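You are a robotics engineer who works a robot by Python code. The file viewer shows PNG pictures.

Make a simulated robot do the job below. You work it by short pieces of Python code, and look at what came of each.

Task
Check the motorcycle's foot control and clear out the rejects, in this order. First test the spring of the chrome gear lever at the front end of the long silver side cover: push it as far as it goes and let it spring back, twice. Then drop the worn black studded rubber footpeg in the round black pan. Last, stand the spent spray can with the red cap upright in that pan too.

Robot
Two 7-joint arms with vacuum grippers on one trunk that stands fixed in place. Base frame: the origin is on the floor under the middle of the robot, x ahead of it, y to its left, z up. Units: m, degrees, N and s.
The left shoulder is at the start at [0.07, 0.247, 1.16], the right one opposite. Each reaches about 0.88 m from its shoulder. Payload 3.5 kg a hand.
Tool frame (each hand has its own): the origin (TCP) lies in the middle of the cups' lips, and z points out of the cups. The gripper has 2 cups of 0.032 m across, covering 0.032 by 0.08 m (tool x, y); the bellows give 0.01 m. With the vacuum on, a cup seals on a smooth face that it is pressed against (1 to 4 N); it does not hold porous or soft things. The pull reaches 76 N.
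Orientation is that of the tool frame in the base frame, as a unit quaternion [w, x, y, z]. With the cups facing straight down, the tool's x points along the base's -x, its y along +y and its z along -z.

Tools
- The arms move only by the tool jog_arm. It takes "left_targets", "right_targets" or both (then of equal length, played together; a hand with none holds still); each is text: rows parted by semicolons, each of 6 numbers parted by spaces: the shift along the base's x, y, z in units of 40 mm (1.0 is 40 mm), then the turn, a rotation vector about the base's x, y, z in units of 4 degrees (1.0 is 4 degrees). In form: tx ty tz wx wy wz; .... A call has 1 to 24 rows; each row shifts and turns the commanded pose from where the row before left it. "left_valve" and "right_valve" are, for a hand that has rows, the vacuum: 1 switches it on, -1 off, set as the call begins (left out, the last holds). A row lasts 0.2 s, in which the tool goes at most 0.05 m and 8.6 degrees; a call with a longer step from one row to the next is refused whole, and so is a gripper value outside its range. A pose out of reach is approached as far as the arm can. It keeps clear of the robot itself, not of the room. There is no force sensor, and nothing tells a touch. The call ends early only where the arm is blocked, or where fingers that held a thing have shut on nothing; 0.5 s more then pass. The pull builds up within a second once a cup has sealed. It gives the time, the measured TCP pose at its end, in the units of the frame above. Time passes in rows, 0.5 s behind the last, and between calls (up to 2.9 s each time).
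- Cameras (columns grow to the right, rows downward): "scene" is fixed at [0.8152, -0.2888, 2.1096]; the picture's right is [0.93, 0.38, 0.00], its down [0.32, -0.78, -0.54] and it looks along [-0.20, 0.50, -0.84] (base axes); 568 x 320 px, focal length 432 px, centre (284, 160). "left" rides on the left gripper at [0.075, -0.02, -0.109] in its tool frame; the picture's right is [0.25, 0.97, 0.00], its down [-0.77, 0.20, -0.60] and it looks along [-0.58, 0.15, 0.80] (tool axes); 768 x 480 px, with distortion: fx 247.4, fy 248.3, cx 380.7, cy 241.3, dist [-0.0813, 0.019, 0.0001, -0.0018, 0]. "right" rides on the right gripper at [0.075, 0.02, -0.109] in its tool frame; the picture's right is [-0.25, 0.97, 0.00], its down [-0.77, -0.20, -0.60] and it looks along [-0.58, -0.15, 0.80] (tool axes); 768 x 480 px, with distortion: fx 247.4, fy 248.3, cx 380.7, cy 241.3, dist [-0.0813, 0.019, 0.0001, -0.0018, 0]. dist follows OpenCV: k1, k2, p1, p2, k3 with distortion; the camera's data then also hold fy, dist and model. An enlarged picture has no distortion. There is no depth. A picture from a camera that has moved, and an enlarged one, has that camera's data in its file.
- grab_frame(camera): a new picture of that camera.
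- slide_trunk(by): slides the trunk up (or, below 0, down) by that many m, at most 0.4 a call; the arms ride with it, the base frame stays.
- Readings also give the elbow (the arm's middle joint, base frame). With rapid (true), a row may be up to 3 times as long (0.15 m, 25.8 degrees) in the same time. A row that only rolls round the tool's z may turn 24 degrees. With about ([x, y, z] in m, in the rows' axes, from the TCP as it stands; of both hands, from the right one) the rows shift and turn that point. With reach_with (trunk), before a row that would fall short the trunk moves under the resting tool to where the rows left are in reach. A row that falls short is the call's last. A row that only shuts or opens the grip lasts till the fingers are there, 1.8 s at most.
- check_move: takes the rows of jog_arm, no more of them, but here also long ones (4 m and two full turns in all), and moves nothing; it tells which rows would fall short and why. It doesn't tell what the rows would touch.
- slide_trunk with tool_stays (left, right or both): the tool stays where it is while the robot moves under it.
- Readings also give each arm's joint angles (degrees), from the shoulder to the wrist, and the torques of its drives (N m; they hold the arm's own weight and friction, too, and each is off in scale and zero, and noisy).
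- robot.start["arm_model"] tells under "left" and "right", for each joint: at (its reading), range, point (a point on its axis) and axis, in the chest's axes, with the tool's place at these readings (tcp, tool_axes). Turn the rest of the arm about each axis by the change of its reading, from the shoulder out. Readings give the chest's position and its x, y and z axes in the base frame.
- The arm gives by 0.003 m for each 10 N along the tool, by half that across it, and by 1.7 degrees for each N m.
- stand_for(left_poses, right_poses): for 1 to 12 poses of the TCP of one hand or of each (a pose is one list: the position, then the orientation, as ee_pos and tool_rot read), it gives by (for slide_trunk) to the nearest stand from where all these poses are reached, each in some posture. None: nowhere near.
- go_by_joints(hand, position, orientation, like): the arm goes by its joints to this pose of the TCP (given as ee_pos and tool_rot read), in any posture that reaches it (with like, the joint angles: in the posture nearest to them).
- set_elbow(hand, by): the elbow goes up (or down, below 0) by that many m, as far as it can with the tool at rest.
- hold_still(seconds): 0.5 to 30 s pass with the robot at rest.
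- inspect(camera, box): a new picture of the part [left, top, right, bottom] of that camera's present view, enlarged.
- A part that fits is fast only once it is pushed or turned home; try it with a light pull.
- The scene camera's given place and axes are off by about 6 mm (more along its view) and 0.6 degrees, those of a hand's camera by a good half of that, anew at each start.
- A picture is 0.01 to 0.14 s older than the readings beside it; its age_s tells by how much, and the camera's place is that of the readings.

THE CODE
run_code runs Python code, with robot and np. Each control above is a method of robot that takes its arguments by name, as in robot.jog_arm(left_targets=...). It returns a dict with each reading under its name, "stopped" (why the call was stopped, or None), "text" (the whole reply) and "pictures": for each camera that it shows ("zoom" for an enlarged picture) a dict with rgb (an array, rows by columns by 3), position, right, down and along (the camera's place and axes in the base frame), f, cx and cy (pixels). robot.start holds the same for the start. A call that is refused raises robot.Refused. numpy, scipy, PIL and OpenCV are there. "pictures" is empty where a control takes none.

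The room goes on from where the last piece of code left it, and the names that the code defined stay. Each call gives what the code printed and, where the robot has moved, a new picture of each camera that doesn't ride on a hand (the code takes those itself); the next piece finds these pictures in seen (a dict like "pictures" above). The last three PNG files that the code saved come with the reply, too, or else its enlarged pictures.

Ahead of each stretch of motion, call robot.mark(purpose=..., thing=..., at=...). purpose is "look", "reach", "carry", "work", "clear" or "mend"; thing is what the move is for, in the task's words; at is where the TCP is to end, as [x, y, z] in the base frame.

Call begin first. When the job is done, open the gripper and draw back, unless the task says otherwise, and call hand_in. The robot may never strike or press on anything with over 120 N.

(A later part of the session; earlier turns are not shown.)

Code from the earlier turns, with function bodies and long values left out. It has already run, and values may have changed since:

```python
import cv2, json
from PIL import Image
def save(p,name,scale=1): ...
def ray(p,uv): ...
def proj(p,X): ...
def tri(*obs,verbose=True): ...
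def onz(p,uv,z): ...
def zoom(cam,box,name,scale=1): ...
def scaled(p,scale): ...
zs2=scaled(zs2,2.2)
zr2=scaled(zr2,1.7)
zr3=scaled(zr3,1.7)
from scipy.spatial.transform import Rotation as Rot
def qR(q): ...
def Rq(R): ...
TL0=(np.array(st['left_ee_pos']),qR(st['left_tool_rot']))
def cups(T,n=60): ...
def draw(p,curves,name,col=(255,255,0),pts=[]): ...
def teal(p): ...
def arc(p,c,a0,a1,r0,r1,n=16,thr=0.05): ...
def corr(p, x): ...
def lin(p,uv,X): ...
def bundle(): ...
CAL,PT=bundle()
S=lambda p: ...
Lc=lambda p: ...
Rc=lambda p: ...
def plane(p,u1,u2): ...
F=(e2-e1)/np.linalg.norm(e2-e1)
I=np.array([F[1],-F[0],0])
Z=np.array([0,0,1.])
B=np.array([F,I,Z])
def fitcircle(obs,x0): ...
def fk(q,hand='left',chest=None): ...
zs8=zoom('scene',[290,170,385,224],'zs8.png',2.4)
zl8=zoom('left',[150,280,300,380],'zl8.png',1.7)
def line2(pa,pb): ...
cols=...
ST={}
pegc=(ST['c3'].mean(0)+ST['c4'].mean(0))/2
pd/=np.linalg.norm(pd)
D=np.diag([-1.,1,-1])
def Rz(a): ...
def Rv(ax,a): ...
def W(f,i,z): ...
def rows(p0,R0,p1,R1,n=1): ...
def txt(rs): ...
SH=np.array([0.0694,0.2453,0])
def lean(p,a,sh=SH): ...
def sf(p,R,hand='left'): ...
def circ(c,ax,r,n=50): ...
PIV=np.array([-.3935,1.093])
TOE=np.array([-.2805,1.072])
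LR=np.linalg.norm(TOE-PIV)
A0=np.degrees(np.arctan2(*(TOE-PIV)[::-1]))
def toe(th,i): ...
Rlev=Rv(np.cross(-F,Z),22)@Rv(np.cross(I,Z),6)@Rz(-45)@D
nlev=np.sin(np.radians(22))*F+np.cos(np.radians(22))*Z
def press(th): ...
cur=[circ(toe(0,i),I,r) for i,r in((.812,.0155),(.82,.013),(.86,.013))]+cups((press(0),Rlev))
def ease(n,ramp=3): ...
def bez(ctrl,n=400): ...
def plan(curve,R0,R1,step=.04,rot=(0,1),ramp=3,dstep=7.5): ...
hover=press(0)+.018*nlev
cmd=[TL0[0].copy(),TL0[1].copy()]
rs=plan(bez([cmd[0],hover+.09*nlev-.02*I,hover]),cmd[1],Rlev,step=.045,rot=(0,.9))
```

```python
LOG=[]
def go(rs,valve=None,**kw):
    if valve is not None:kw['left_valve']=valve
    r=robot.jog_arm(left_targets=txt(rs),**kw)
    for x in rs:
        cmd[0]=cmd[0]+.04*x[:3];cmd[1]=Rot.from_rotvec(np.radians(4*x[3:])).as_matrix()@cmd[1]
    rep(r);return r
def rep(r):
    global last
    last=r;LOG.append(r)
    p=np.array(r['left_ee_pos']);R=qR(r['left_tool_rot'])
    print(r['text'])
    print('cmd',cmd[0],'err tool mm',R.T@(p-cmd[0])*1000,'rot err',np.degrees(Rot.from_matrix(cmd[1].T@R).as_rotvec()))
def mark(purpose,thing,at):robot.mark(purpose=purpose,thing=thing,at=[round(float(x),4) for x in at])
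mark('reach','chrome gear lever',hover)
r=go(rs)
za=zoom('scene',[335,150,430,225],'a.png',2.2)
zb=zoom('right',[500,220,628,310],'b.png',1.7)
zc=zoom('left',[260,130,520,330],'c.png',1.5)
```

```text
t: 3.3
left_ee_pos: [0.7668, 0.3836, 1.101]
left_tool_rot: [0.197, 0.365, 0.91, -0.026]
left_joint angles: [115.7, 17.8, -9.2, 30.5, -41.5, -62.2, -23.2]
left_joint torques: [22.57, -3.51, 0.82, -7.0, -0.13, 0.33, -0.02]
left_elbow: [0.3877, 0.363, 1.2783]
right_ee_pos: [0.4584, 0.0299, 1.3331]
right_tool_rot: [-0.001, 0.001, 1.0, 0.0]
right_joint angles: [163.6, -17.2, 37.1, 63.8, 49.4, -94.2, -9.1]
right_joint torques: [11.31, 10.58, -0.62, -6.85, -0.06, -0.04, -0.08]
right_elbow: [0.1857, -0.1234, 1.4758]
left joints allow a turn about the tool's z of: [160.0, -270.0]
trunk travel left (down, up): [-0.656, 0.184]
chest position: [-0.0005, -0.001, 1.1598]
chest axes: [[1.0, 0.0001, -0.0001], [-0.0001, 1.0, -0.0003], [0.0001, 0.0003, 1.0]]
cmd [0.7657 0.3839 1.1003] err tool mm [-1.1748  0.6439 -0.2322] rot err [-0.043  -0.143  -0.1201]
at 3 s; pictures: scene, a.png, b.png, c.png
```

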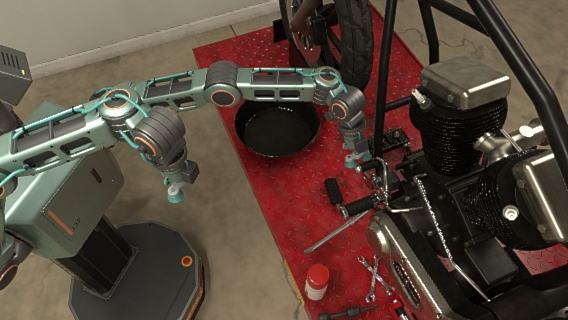

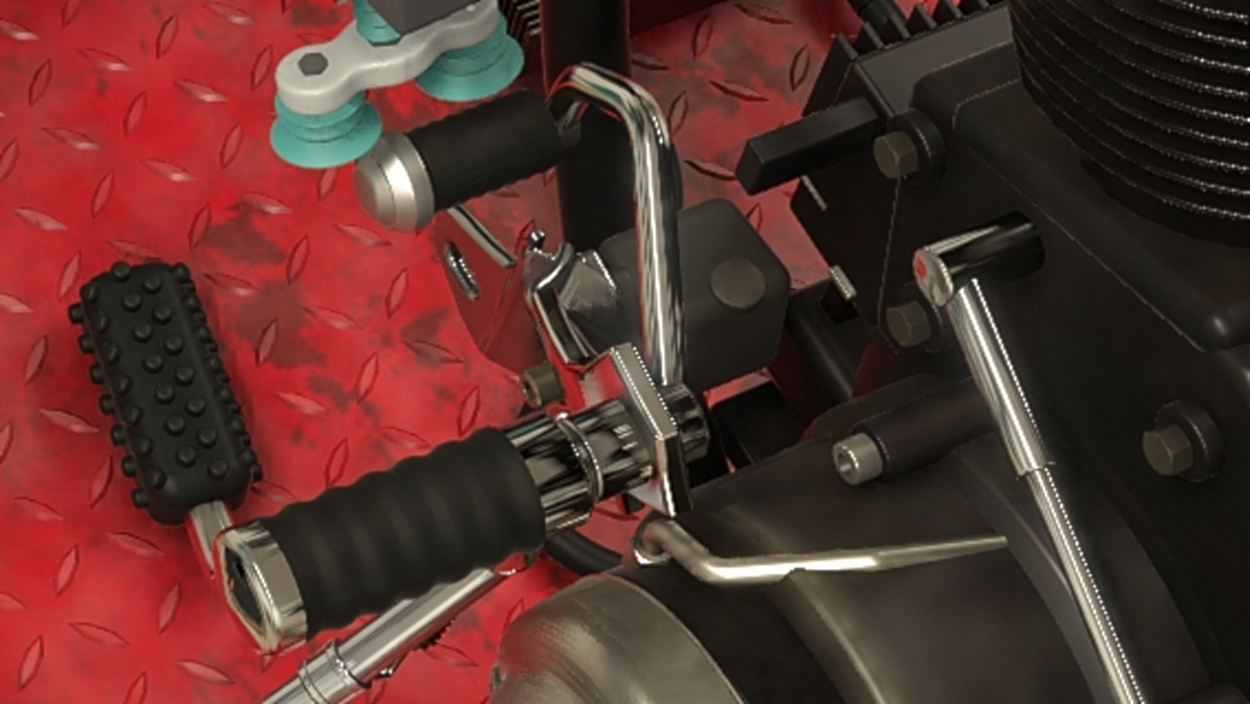

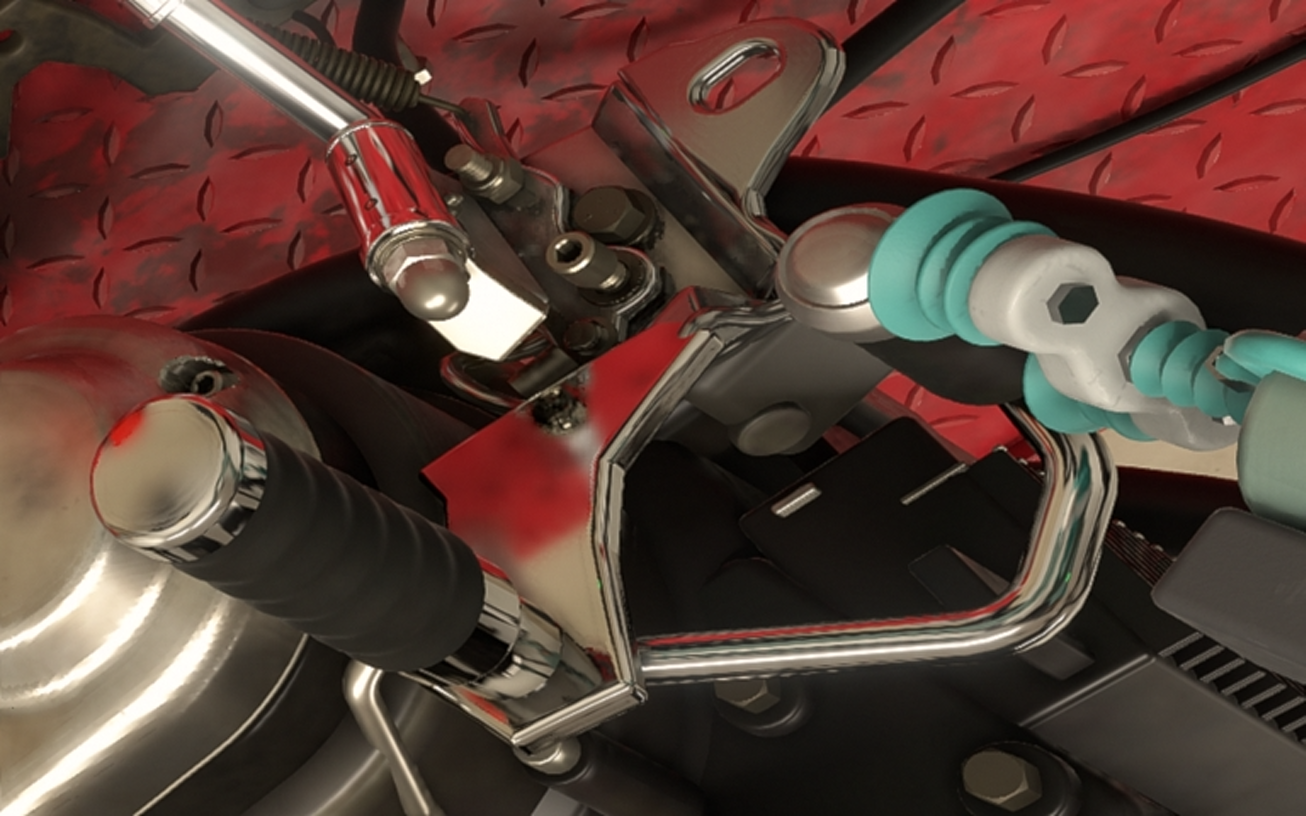

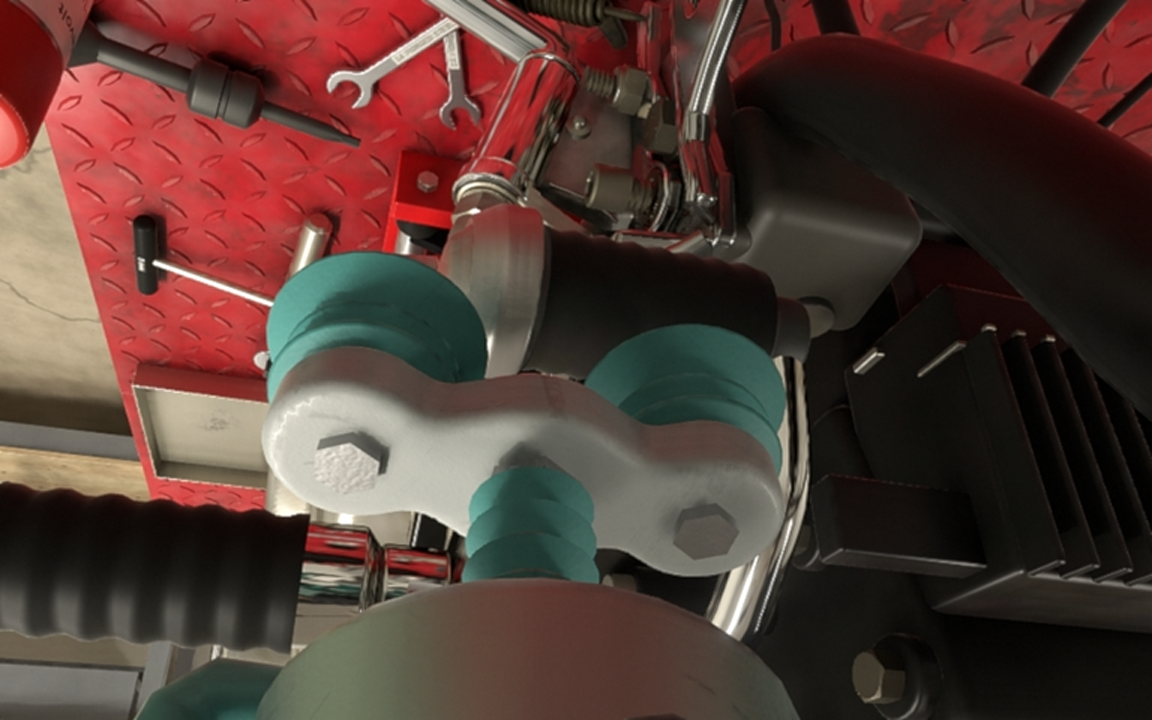

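```python
base=last
def force(r,b=None):
    b=b or base
    p,R,pts,axs=fk(r['left_joint angles']);J=np.array([np.cross(a,p+.024*R[:,1]-c) for a,c in zip(axs,pts)])
    dt=np.array(r['left_joint torques'])-b['left_joint torques']
    f=np.linalg.lstsq(J,dt,rcond=None)[0];print('dtau',dt,'force tool',R.T@f)
def arcpath(t0,t1,start=None):
    c=[press(t) for t in np.linspace(t0,t1,30)]
    if start is not None:c=[start]+c
    return np.array(c)
mark('work','chrome gear lever',press(13))
r=go(plan(arcpath(0,13,cmd[0]),cmd[1],Rlev,step=.011,ramp=2))
force(r)
def look():
    global za,zb,zc
    za=zoom('scene',[335,150,430,225],'a.png',2.2)
    zb=zoom('right',[500,220,628,310],'b.png',1.7)
    zc=zoom('left',[260,130,520,330],'c.png',1.5)
    pts=[toe(t,.8044) for t in range(0,41,5)]
    draw(S(za),[],'a.png',pts=pts);draw(Rc(zb),[],'b.png',pts=pts)
look()
```

```text
t: 5.1
left_ee_pos: [0.7714, 0.3779, 1.074]
left_tool_rot: [0.203, 0.365, 0.908, -0.026]
left_joint angles: [112.6, 17.0, -9.2, 29.9, -40.3, -59.1, -23.9]
left_joint torques: [8.43, -9.04, 2.67, 0.31, -1.19, 0.41, -0.07]
left_elbow: [0.3932, 0.3576, 1.2632]
right_ee_pos: [0.4528, 0.0326, 1.3348]
right_tool_rot: [0.001, 0.0, 1.0, -0.001]
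right_joint angles: [163.5, -17.2, 37.1, 63.9, 49.4, -94.1, -9.1]
right_joint torques: [11.89, 11.37, -0.29, -6.97, 0.09, 0.03, -0.1]
right_elbow: [0.1857, -0.1234, 1.4758]
left joints allow a turn about the tool's z of: [160.0, -270.0]
trunk travel left (down, up): [-0.656, 0.184]
chest position: [-0.0054, 0.0011, 1.1596]
chest axes: [[1.0, 0.0013, 0.0043], [-0.0013, 1.0, -0.0009], [-0.0043, 0.0009, 1.0]]
cmd [0.7758 0.3737 1.0587] err tool mm [ -0.3017   1.6536 -16.3782] rot err [-0.2888 -0.8134 -0.0187]
dtau [-14.14  -5.53   1.85   7.31  -1.06   0.08  -0.05] force tool [-2.5111 -3.8944 23.0006]
at 5 s; pictures: scene, c.png, a.png, b.png
```

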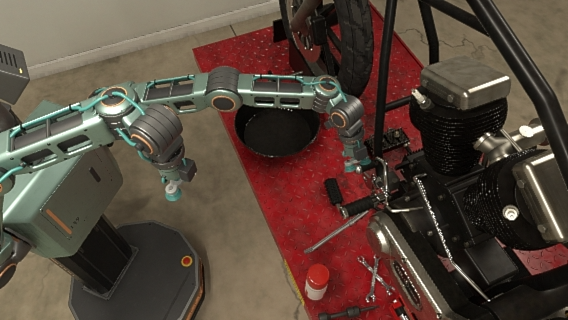

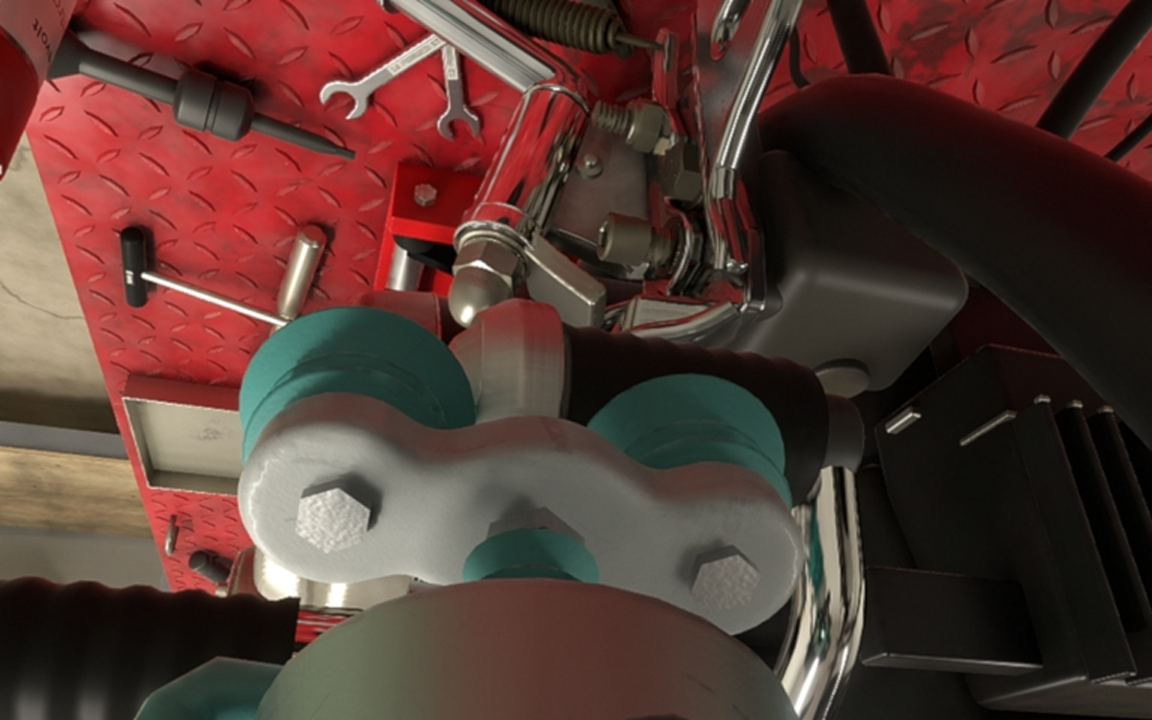

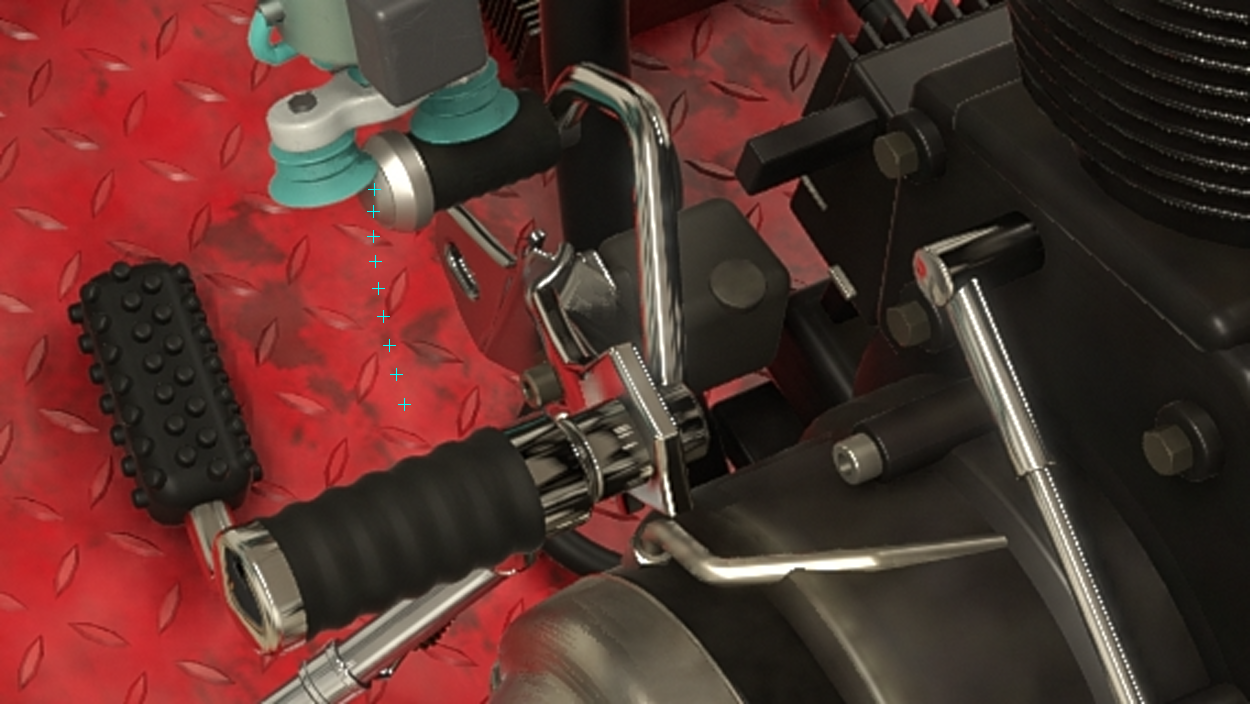

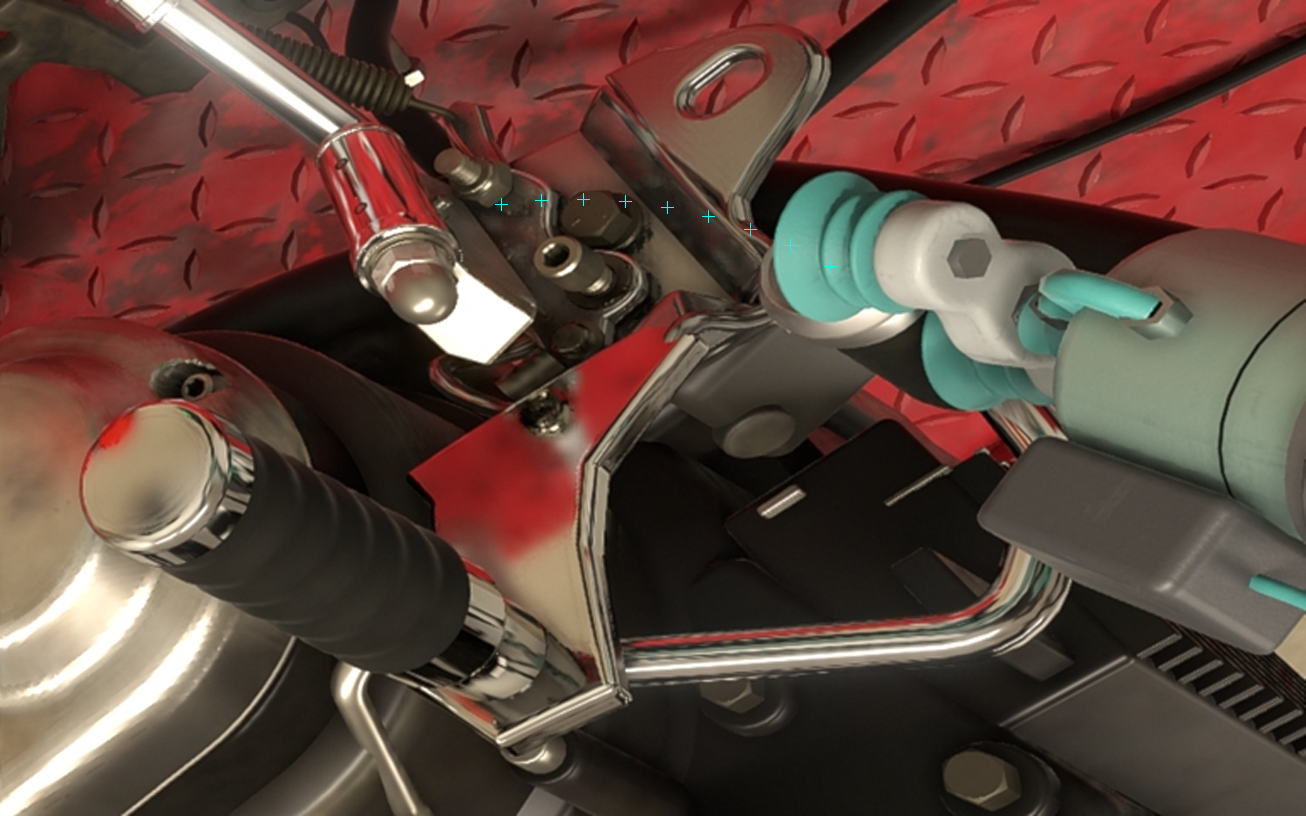

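```python
def shift(a,b,box):
    x0,y0,x1,y1=box
    g=lambda p:cv2.GaussianBlur(cv2.cvtColor(p['rgb'],cv2.COLOR_RGB2GRAY).astype(np.float32),(0,0),1.5)[y0:y1,x0:x1]
    w=np.eye(2,3,dtype=np.float32)
    cc,w=cv2.findTransformECC(g(a),g(b),w,cv2.MOTION_TRANSLATION,(3,200,1e-7));return round(cc,3),w[:,2]
for n,b in {'cap':(385,185,440,235),'bend':(565,50,690,150),'stem':(552,105,590,150),'footpeg':(200,510,320,660),'bolt':(860,120,940,190),'rod':(900,220,1050,320),'thin':(630,510,900,600)}.items():print(n,shift(zs2,za,b))
d=np.abs(zs2['rgb'].astype(int)-za['rgb'])*4
Image.fromarray(d.clip(0,255).astype(np.uint8)).save('a.png')
Lp=robot.grab_frame(camera='left')['pictures']['left'];save(Lp,'b.png',1.7)
zz=zoom('scene',[340,170,568,320],'c.png',2.4)
```

```text
cap (0.993, array([0.3268, 0.3799], dtype=float32))
bend (0.944, array([-0.1061, -0.6084], dtype=float32))
stem (0.991, array([-0.0951, -0.0387], dtype=float32))
footpeg (0.977, array([-0.2071, -0.2591], dtype=float32))
bolt (0.999, array([0.06 , 0.026], dtype=float32))
rod (1.0, array([-0.0068, -0.0164], dtype=float32))
thin (1.0, array([-0.0529,  0.0115], dtype=float32))
at 5 s; pictures: a.png, b.png, c.png
```

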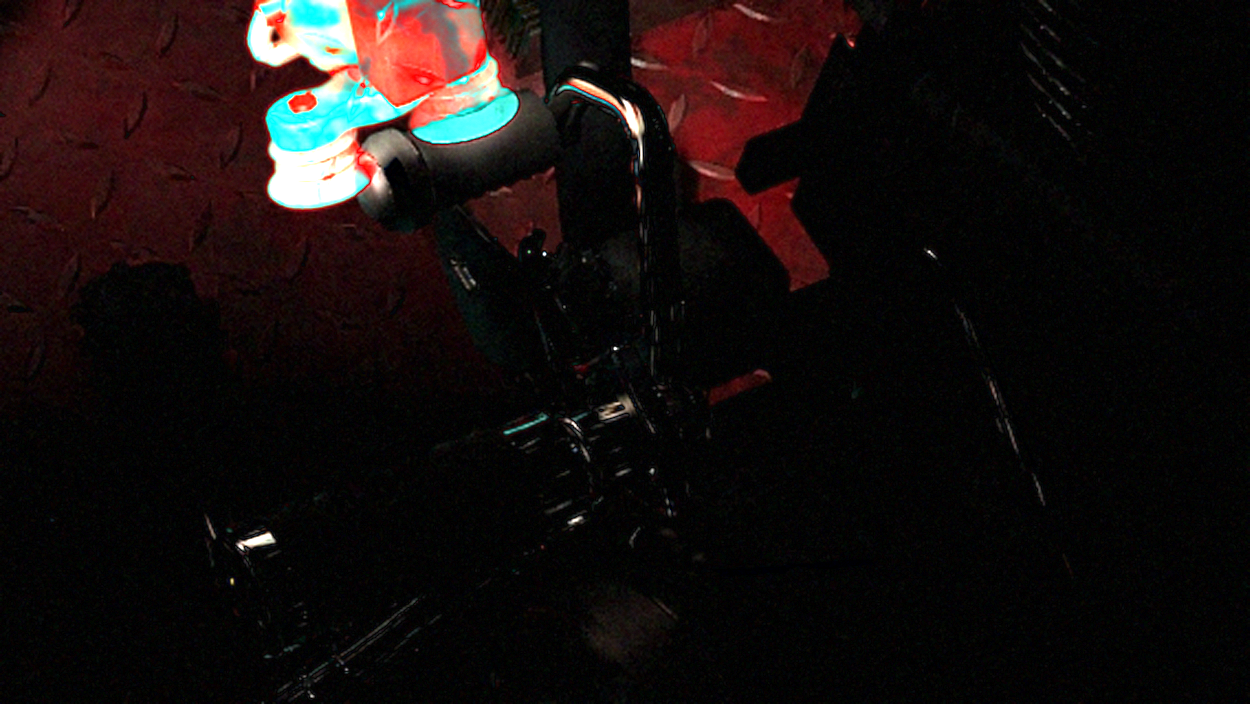

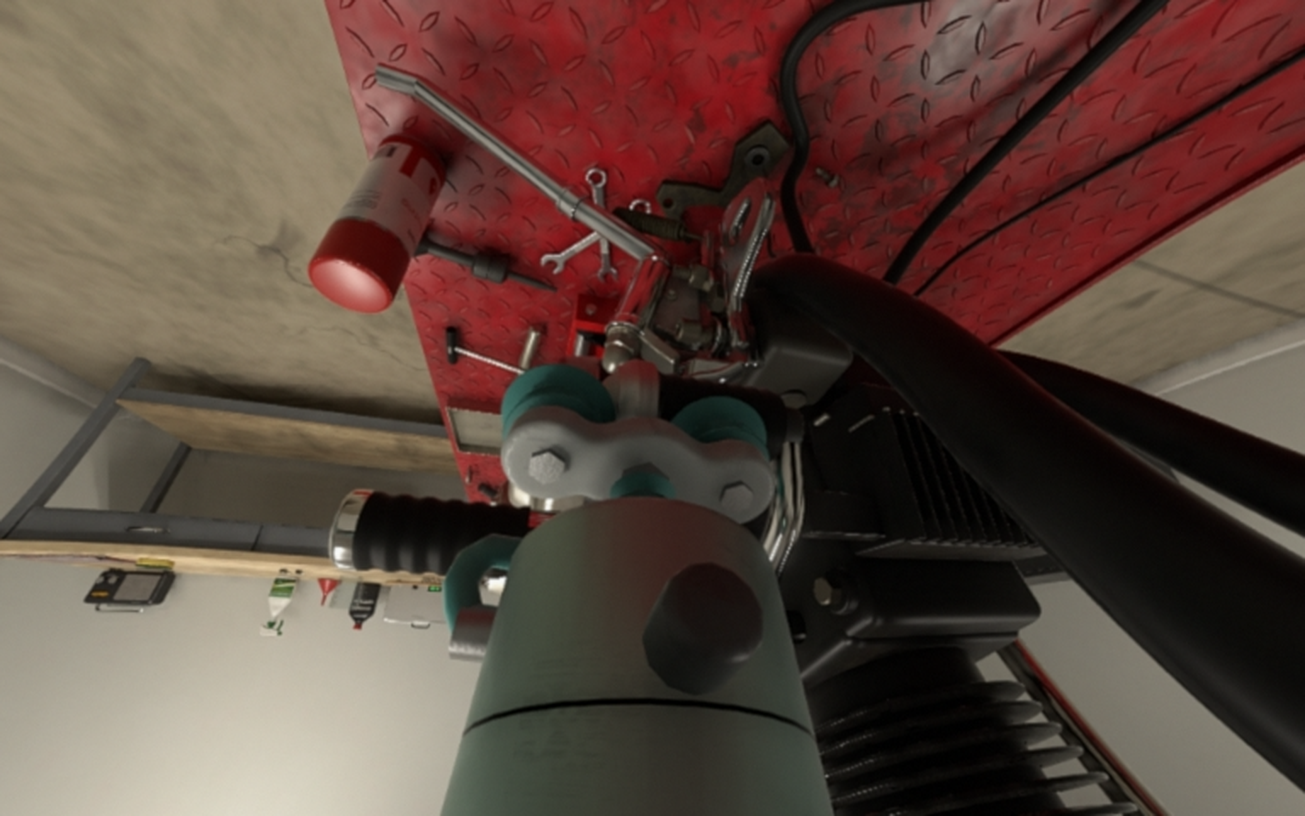

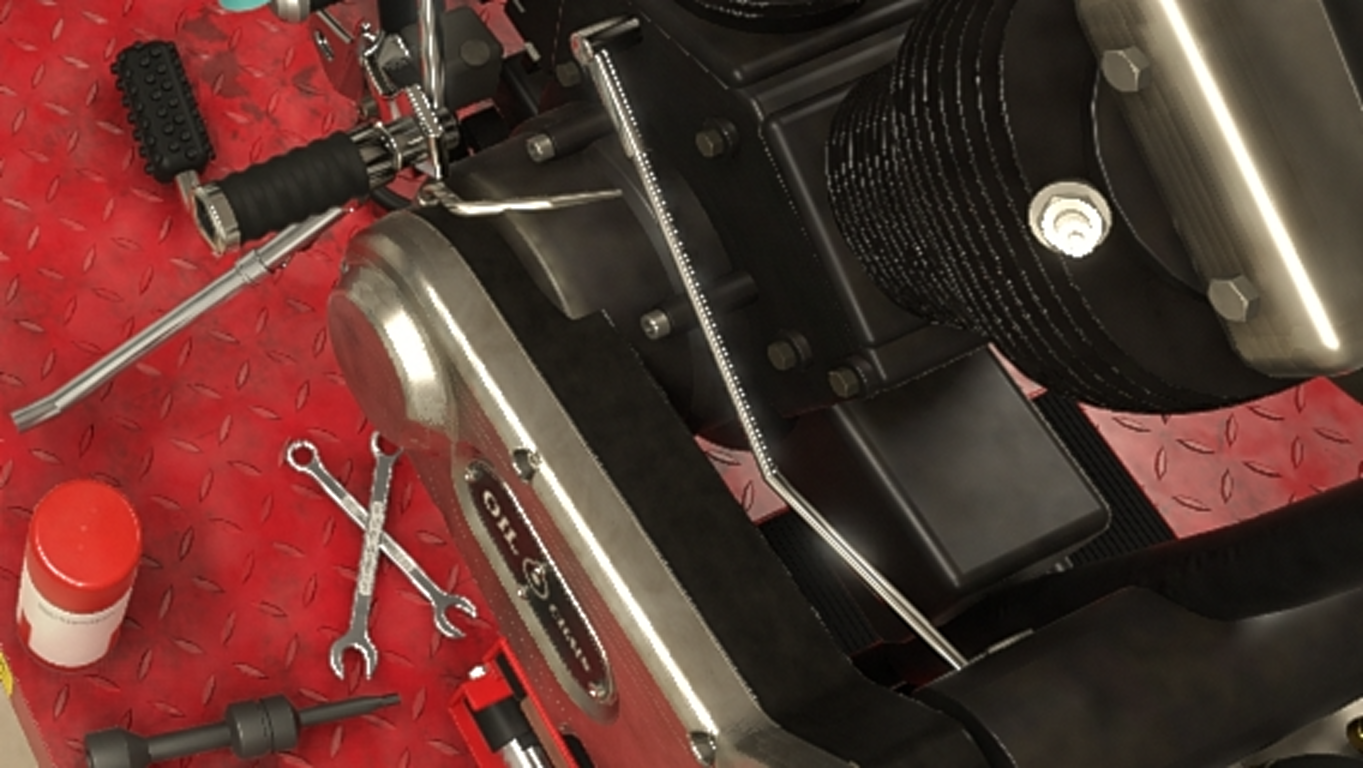

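```python
tgt=press(13)-.014*(np.sin(np.radians(15))*F+np.cos(np.radians(15))*Z)
mark('work','chrome gear lever',tgt)
r=go(rows(cmd[0],cmd[1],tgt,Rlev,2))
force(r);look()
for n,b in {'cap':(385,185,440,235),'stem':(552,105,590,150)}.items():
    try:print(n,shift(zs2,za,b))
    except Exception as e:print(n,'moved a lot')
```

```text
t: 6.0
left_ee_pos: [0.7703, 0.3756, 1.0721]
left_tool_rot: [0.209, 0.366, 0.907, -0.024]
left_joint angles: [112.4, 16.8, -10.2, 30.7, -40.6, -57.4, -23.8]
left_joint torques: [-1.44, -8.97, 1.82, 3.6, 0.01, 0.77, -0.02]
left_elbow: [0.3974, 0.3553, 1.2635]
right_ee_pos: [0.4478, 0.031, 1.3369]
right_tool_rot: [0.004, 0.0, 1.0, 0.0]
right_joint angles: [163.6, -17.2, 37.2, 63.9, 49.4, -94.1, -9.0]
right_joint torques: [12.13, 11.27, -0.42, -6.83, 0.05, 0.03, -0.11]
right_elbow: [0.1857, -0.1234, 1.4758]
left joints allow a turn about the tool's z of: [160.0, -270.0]
trunk travel left (down, up): [-0.656, 0.184]
chest position: [-0.0088, -0.0004, 1.1594]
chest axes: [[1.0, 0.0004, 0.0083], [-0.0004, 1.0, 0.0006], [-0.0083, -0.0006, 1.0]]
cmd [0.7784 0.3711 1.0452] err tool mm [ -2.5289   0.7793 -28.3306] rot err [-0.7231 -1.3736  0.1899]
dtau [-24.01  -5.46   1.    10.6    0.14   0.44   0.  ] force tool [-3.5014  4.1456 41.02  ]
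cap (0.993, array([0.2665, 0.3979], dtype=float32))
stem (0.992, array([-0.0787, -0.0588], dtype=float32))
at 6 s; pictures: scene, c.png, a.png, b.png
```

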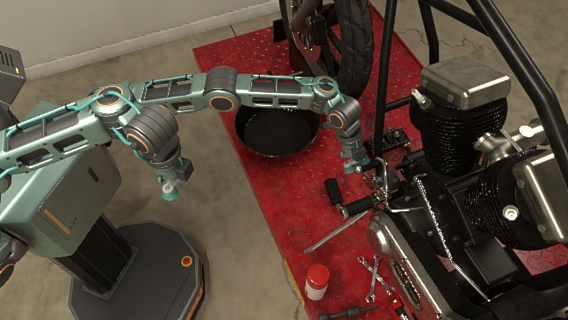

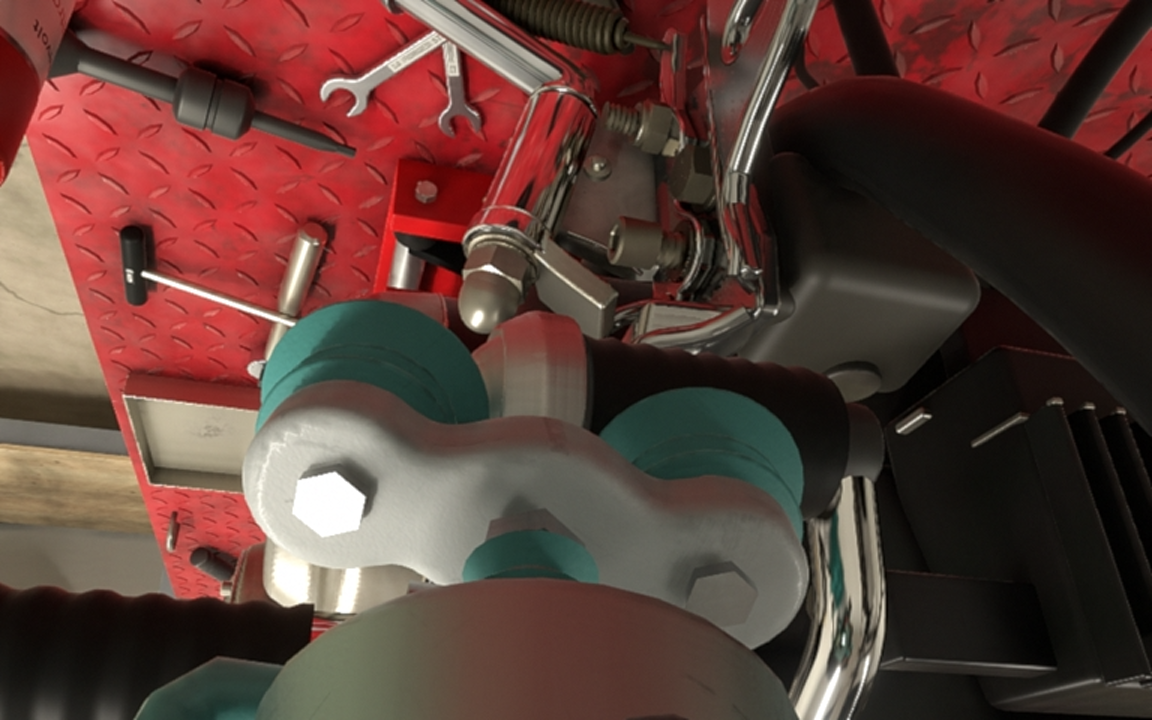

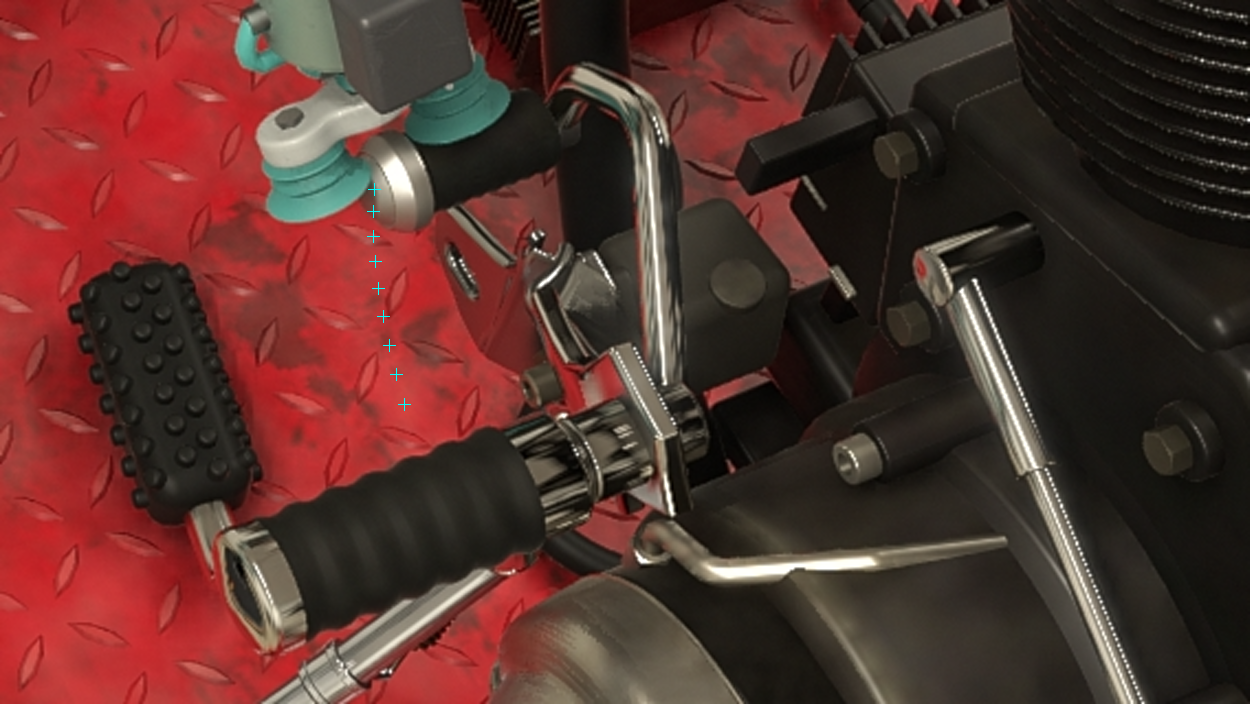

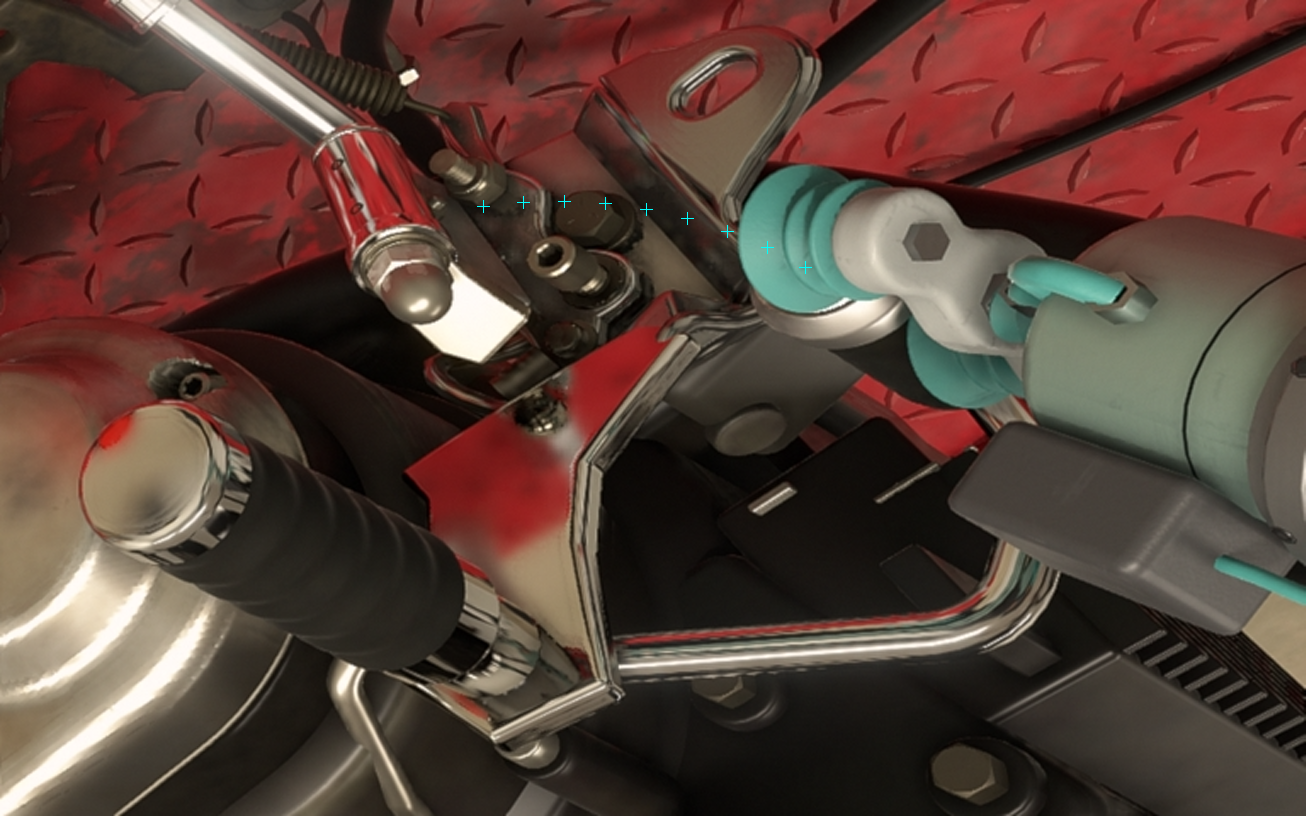

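```python
tgt=press(-4.5)
mark('mend','chrome gear lever',tgt)
r=go(plan(np.array([cmd[0],press(8),press(0),tgt]),cmd[1],Rlev,step=.011,ramp=2),valve=1)
force(r);look()
for n,b in {'cap':(385,185,440,235),'stem':(552,105,590,150)}.items():
    try:print(n,shift(zs2,za,b))
    except Exception as e:print(n,'moved a lot')
```

```text
t: 7.9
left_ee_pos: [0.7711, 0.3797, 1.0934]
left_tool_rot: [0.197, 0.365, 0.91, -0.025]
left_joint angles: [114.1, 17.5, -9.0, 28.6, -42.1, -62.3, -22.0]
left_joint torques: [22.08, -3.12, 1.25, -7.46, 0.05, 0.18, -0.11]
left_elbow: [0.3909, 0.357, 1.269]
right_ee_pos: [0.4574, 0.0314, 1.3346]
right_tool_rot: [0.0, -0.001, 1.0, 0.001]
right_joint angles: [163.6, -17.2, 37.0, 63.8, 49.3, -94.3, -9.1]
right_joint torques: [10.96, 10.75, -0.85, -7.17, -0.05, -0.04, -0.1]
right_elbow: [0.1859, -0.1229, 1.4756]
left joints allow a turn about the tool's z of: [160.0, -270.0]
trunk travel left (down, up): [-0.656, 0.184]
chest position: [-0.001, -0.0008, 1.1591]
chest axes: [[1.0, 0.0, 0.0001], [0.0, 1.0, -0.0002], [-0.0001, 0.0002, 1.0]]
cmd [0.7695 0.38   1.0925] err tool mm [-1.5632  0.9327 -0.2146] rot err [-0.1472 -0.1011 -0.0977]
dtau [-0.49  0.39  0.43 -0.46  0.18 -0.15 -0.09] force tool [-0.5797  1.5999  1.0272]
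cap (0.993, array([0.5218, 0.6566], dtype=float32))
stem (0.994, array([-0.0778, -0.0604], dtype=float32))
at 8 s; pictures: scene, c.png, a.png, b.png
```

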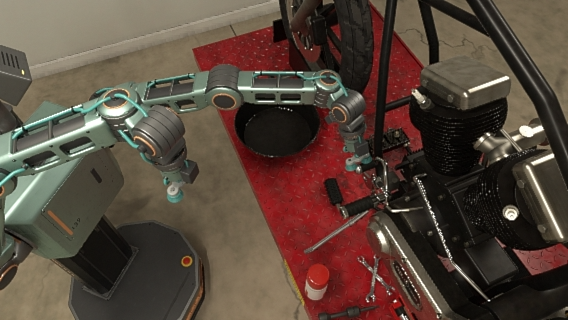

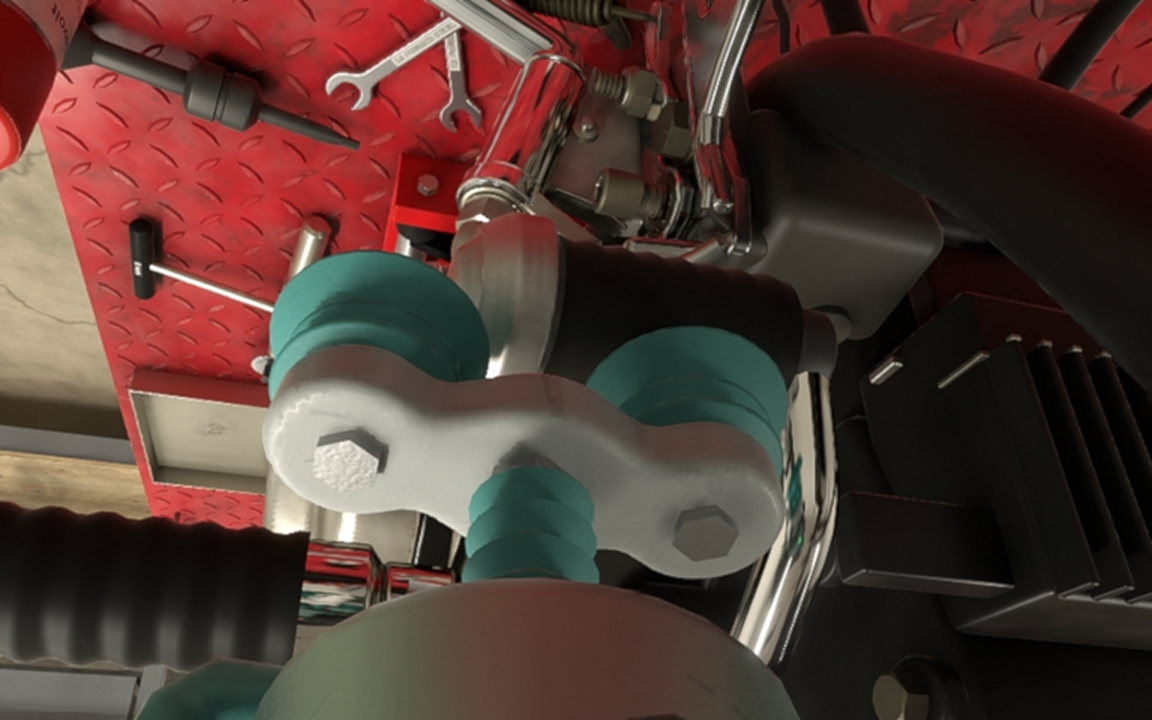

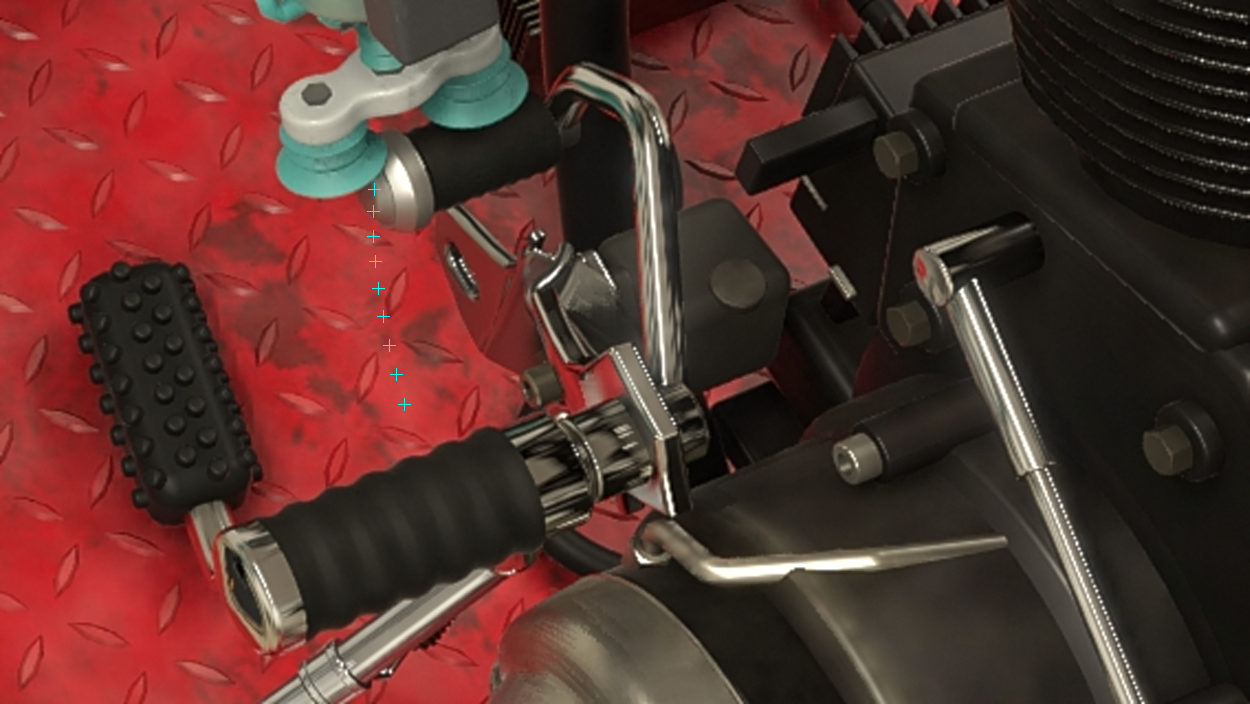

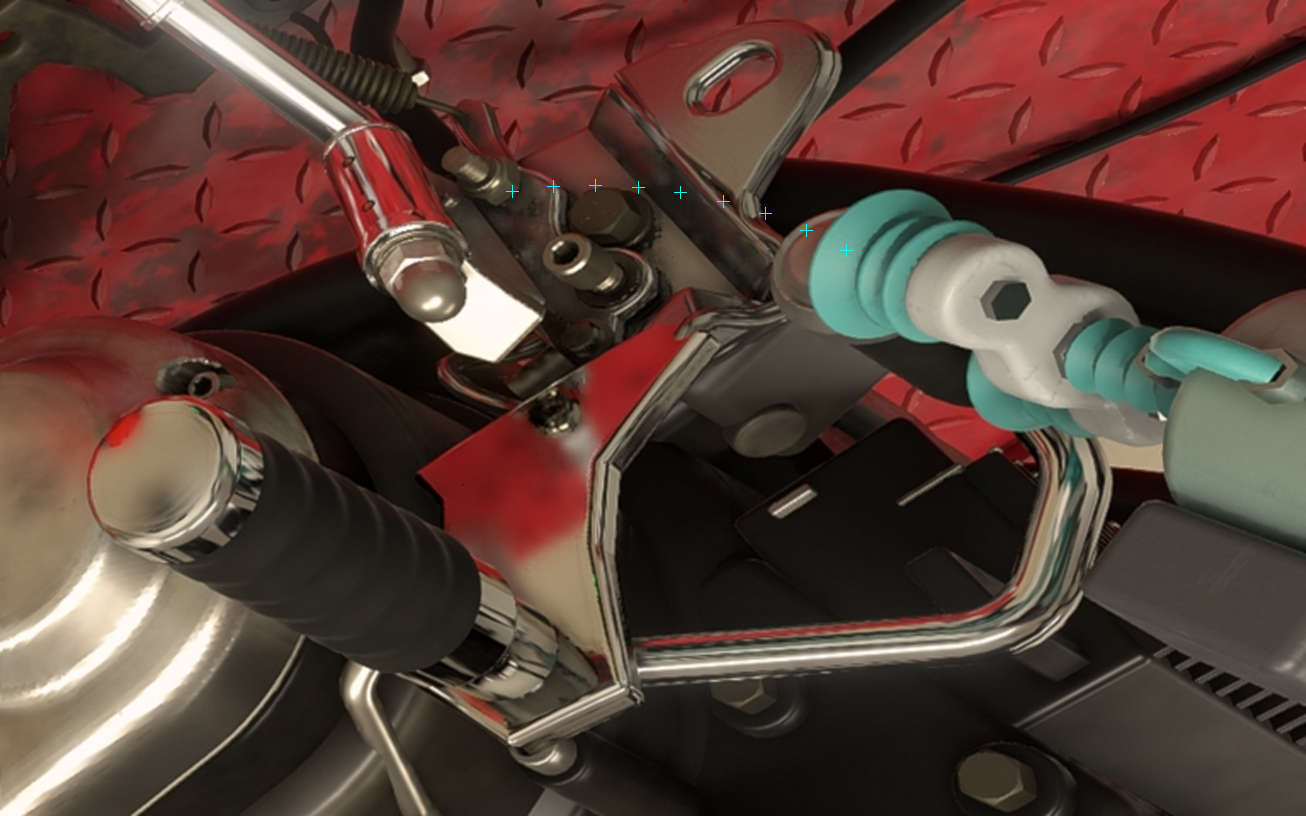

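```python
def onI(p,uv,i):
    o,d=ray(p,uv);return o+d*(i-I@o)/(I@d)
for uv in[(838,55),(790,160),(752,205),(778,250),(760,300),(690,292),(600,115)]:print(uv,B@onI(Rc(zr2),uv,.855))
print('sock',B@tri((Rc(zr2),(567,253)),(Lc(zc),(601,190)),(S(zs2),(530,390))))
print('acorn',B@tri((Rc(zr2),(435,298)),(Lc(zl8),(868,160))))
zd=zoom('left',[330,100,470,240],'a.png',1.6)
ze=zoom('left',[400,220,560,360],'b.png',1.6)
zf=zoom('scene',[350,170,445,224],'c.png',2.4)
```

```text
(838, 55) [-0.2524  0.855   0.9888]
(790, 160) [-0.2771  0.855   1.0052]
(752, 205) [-0.2903  0.855   1.0093]
(778, 250) [-0.2938  0.855   1.024 ]
(760, 300) [-0.3047  0.855   1.0325]
(690, 292) [-0.3144  0.855   1.0192]
(600, 115) [-0.2989  0.855   0.958 ]
[0.8306 0.3658 0.9957] res mm [np.float64(1.0), np.float64(1.0), np.float64(0.1)]
sock [-0.3277  0.8464  0.9957]
[0.8278 0.3272 1.004 ] res mm [np.float64(0.6), np.float64(0.6)]
acorn [-0.3531  0.8171  1.004 ]
at 8 s; pictures: a.png, b.png, c.png
```

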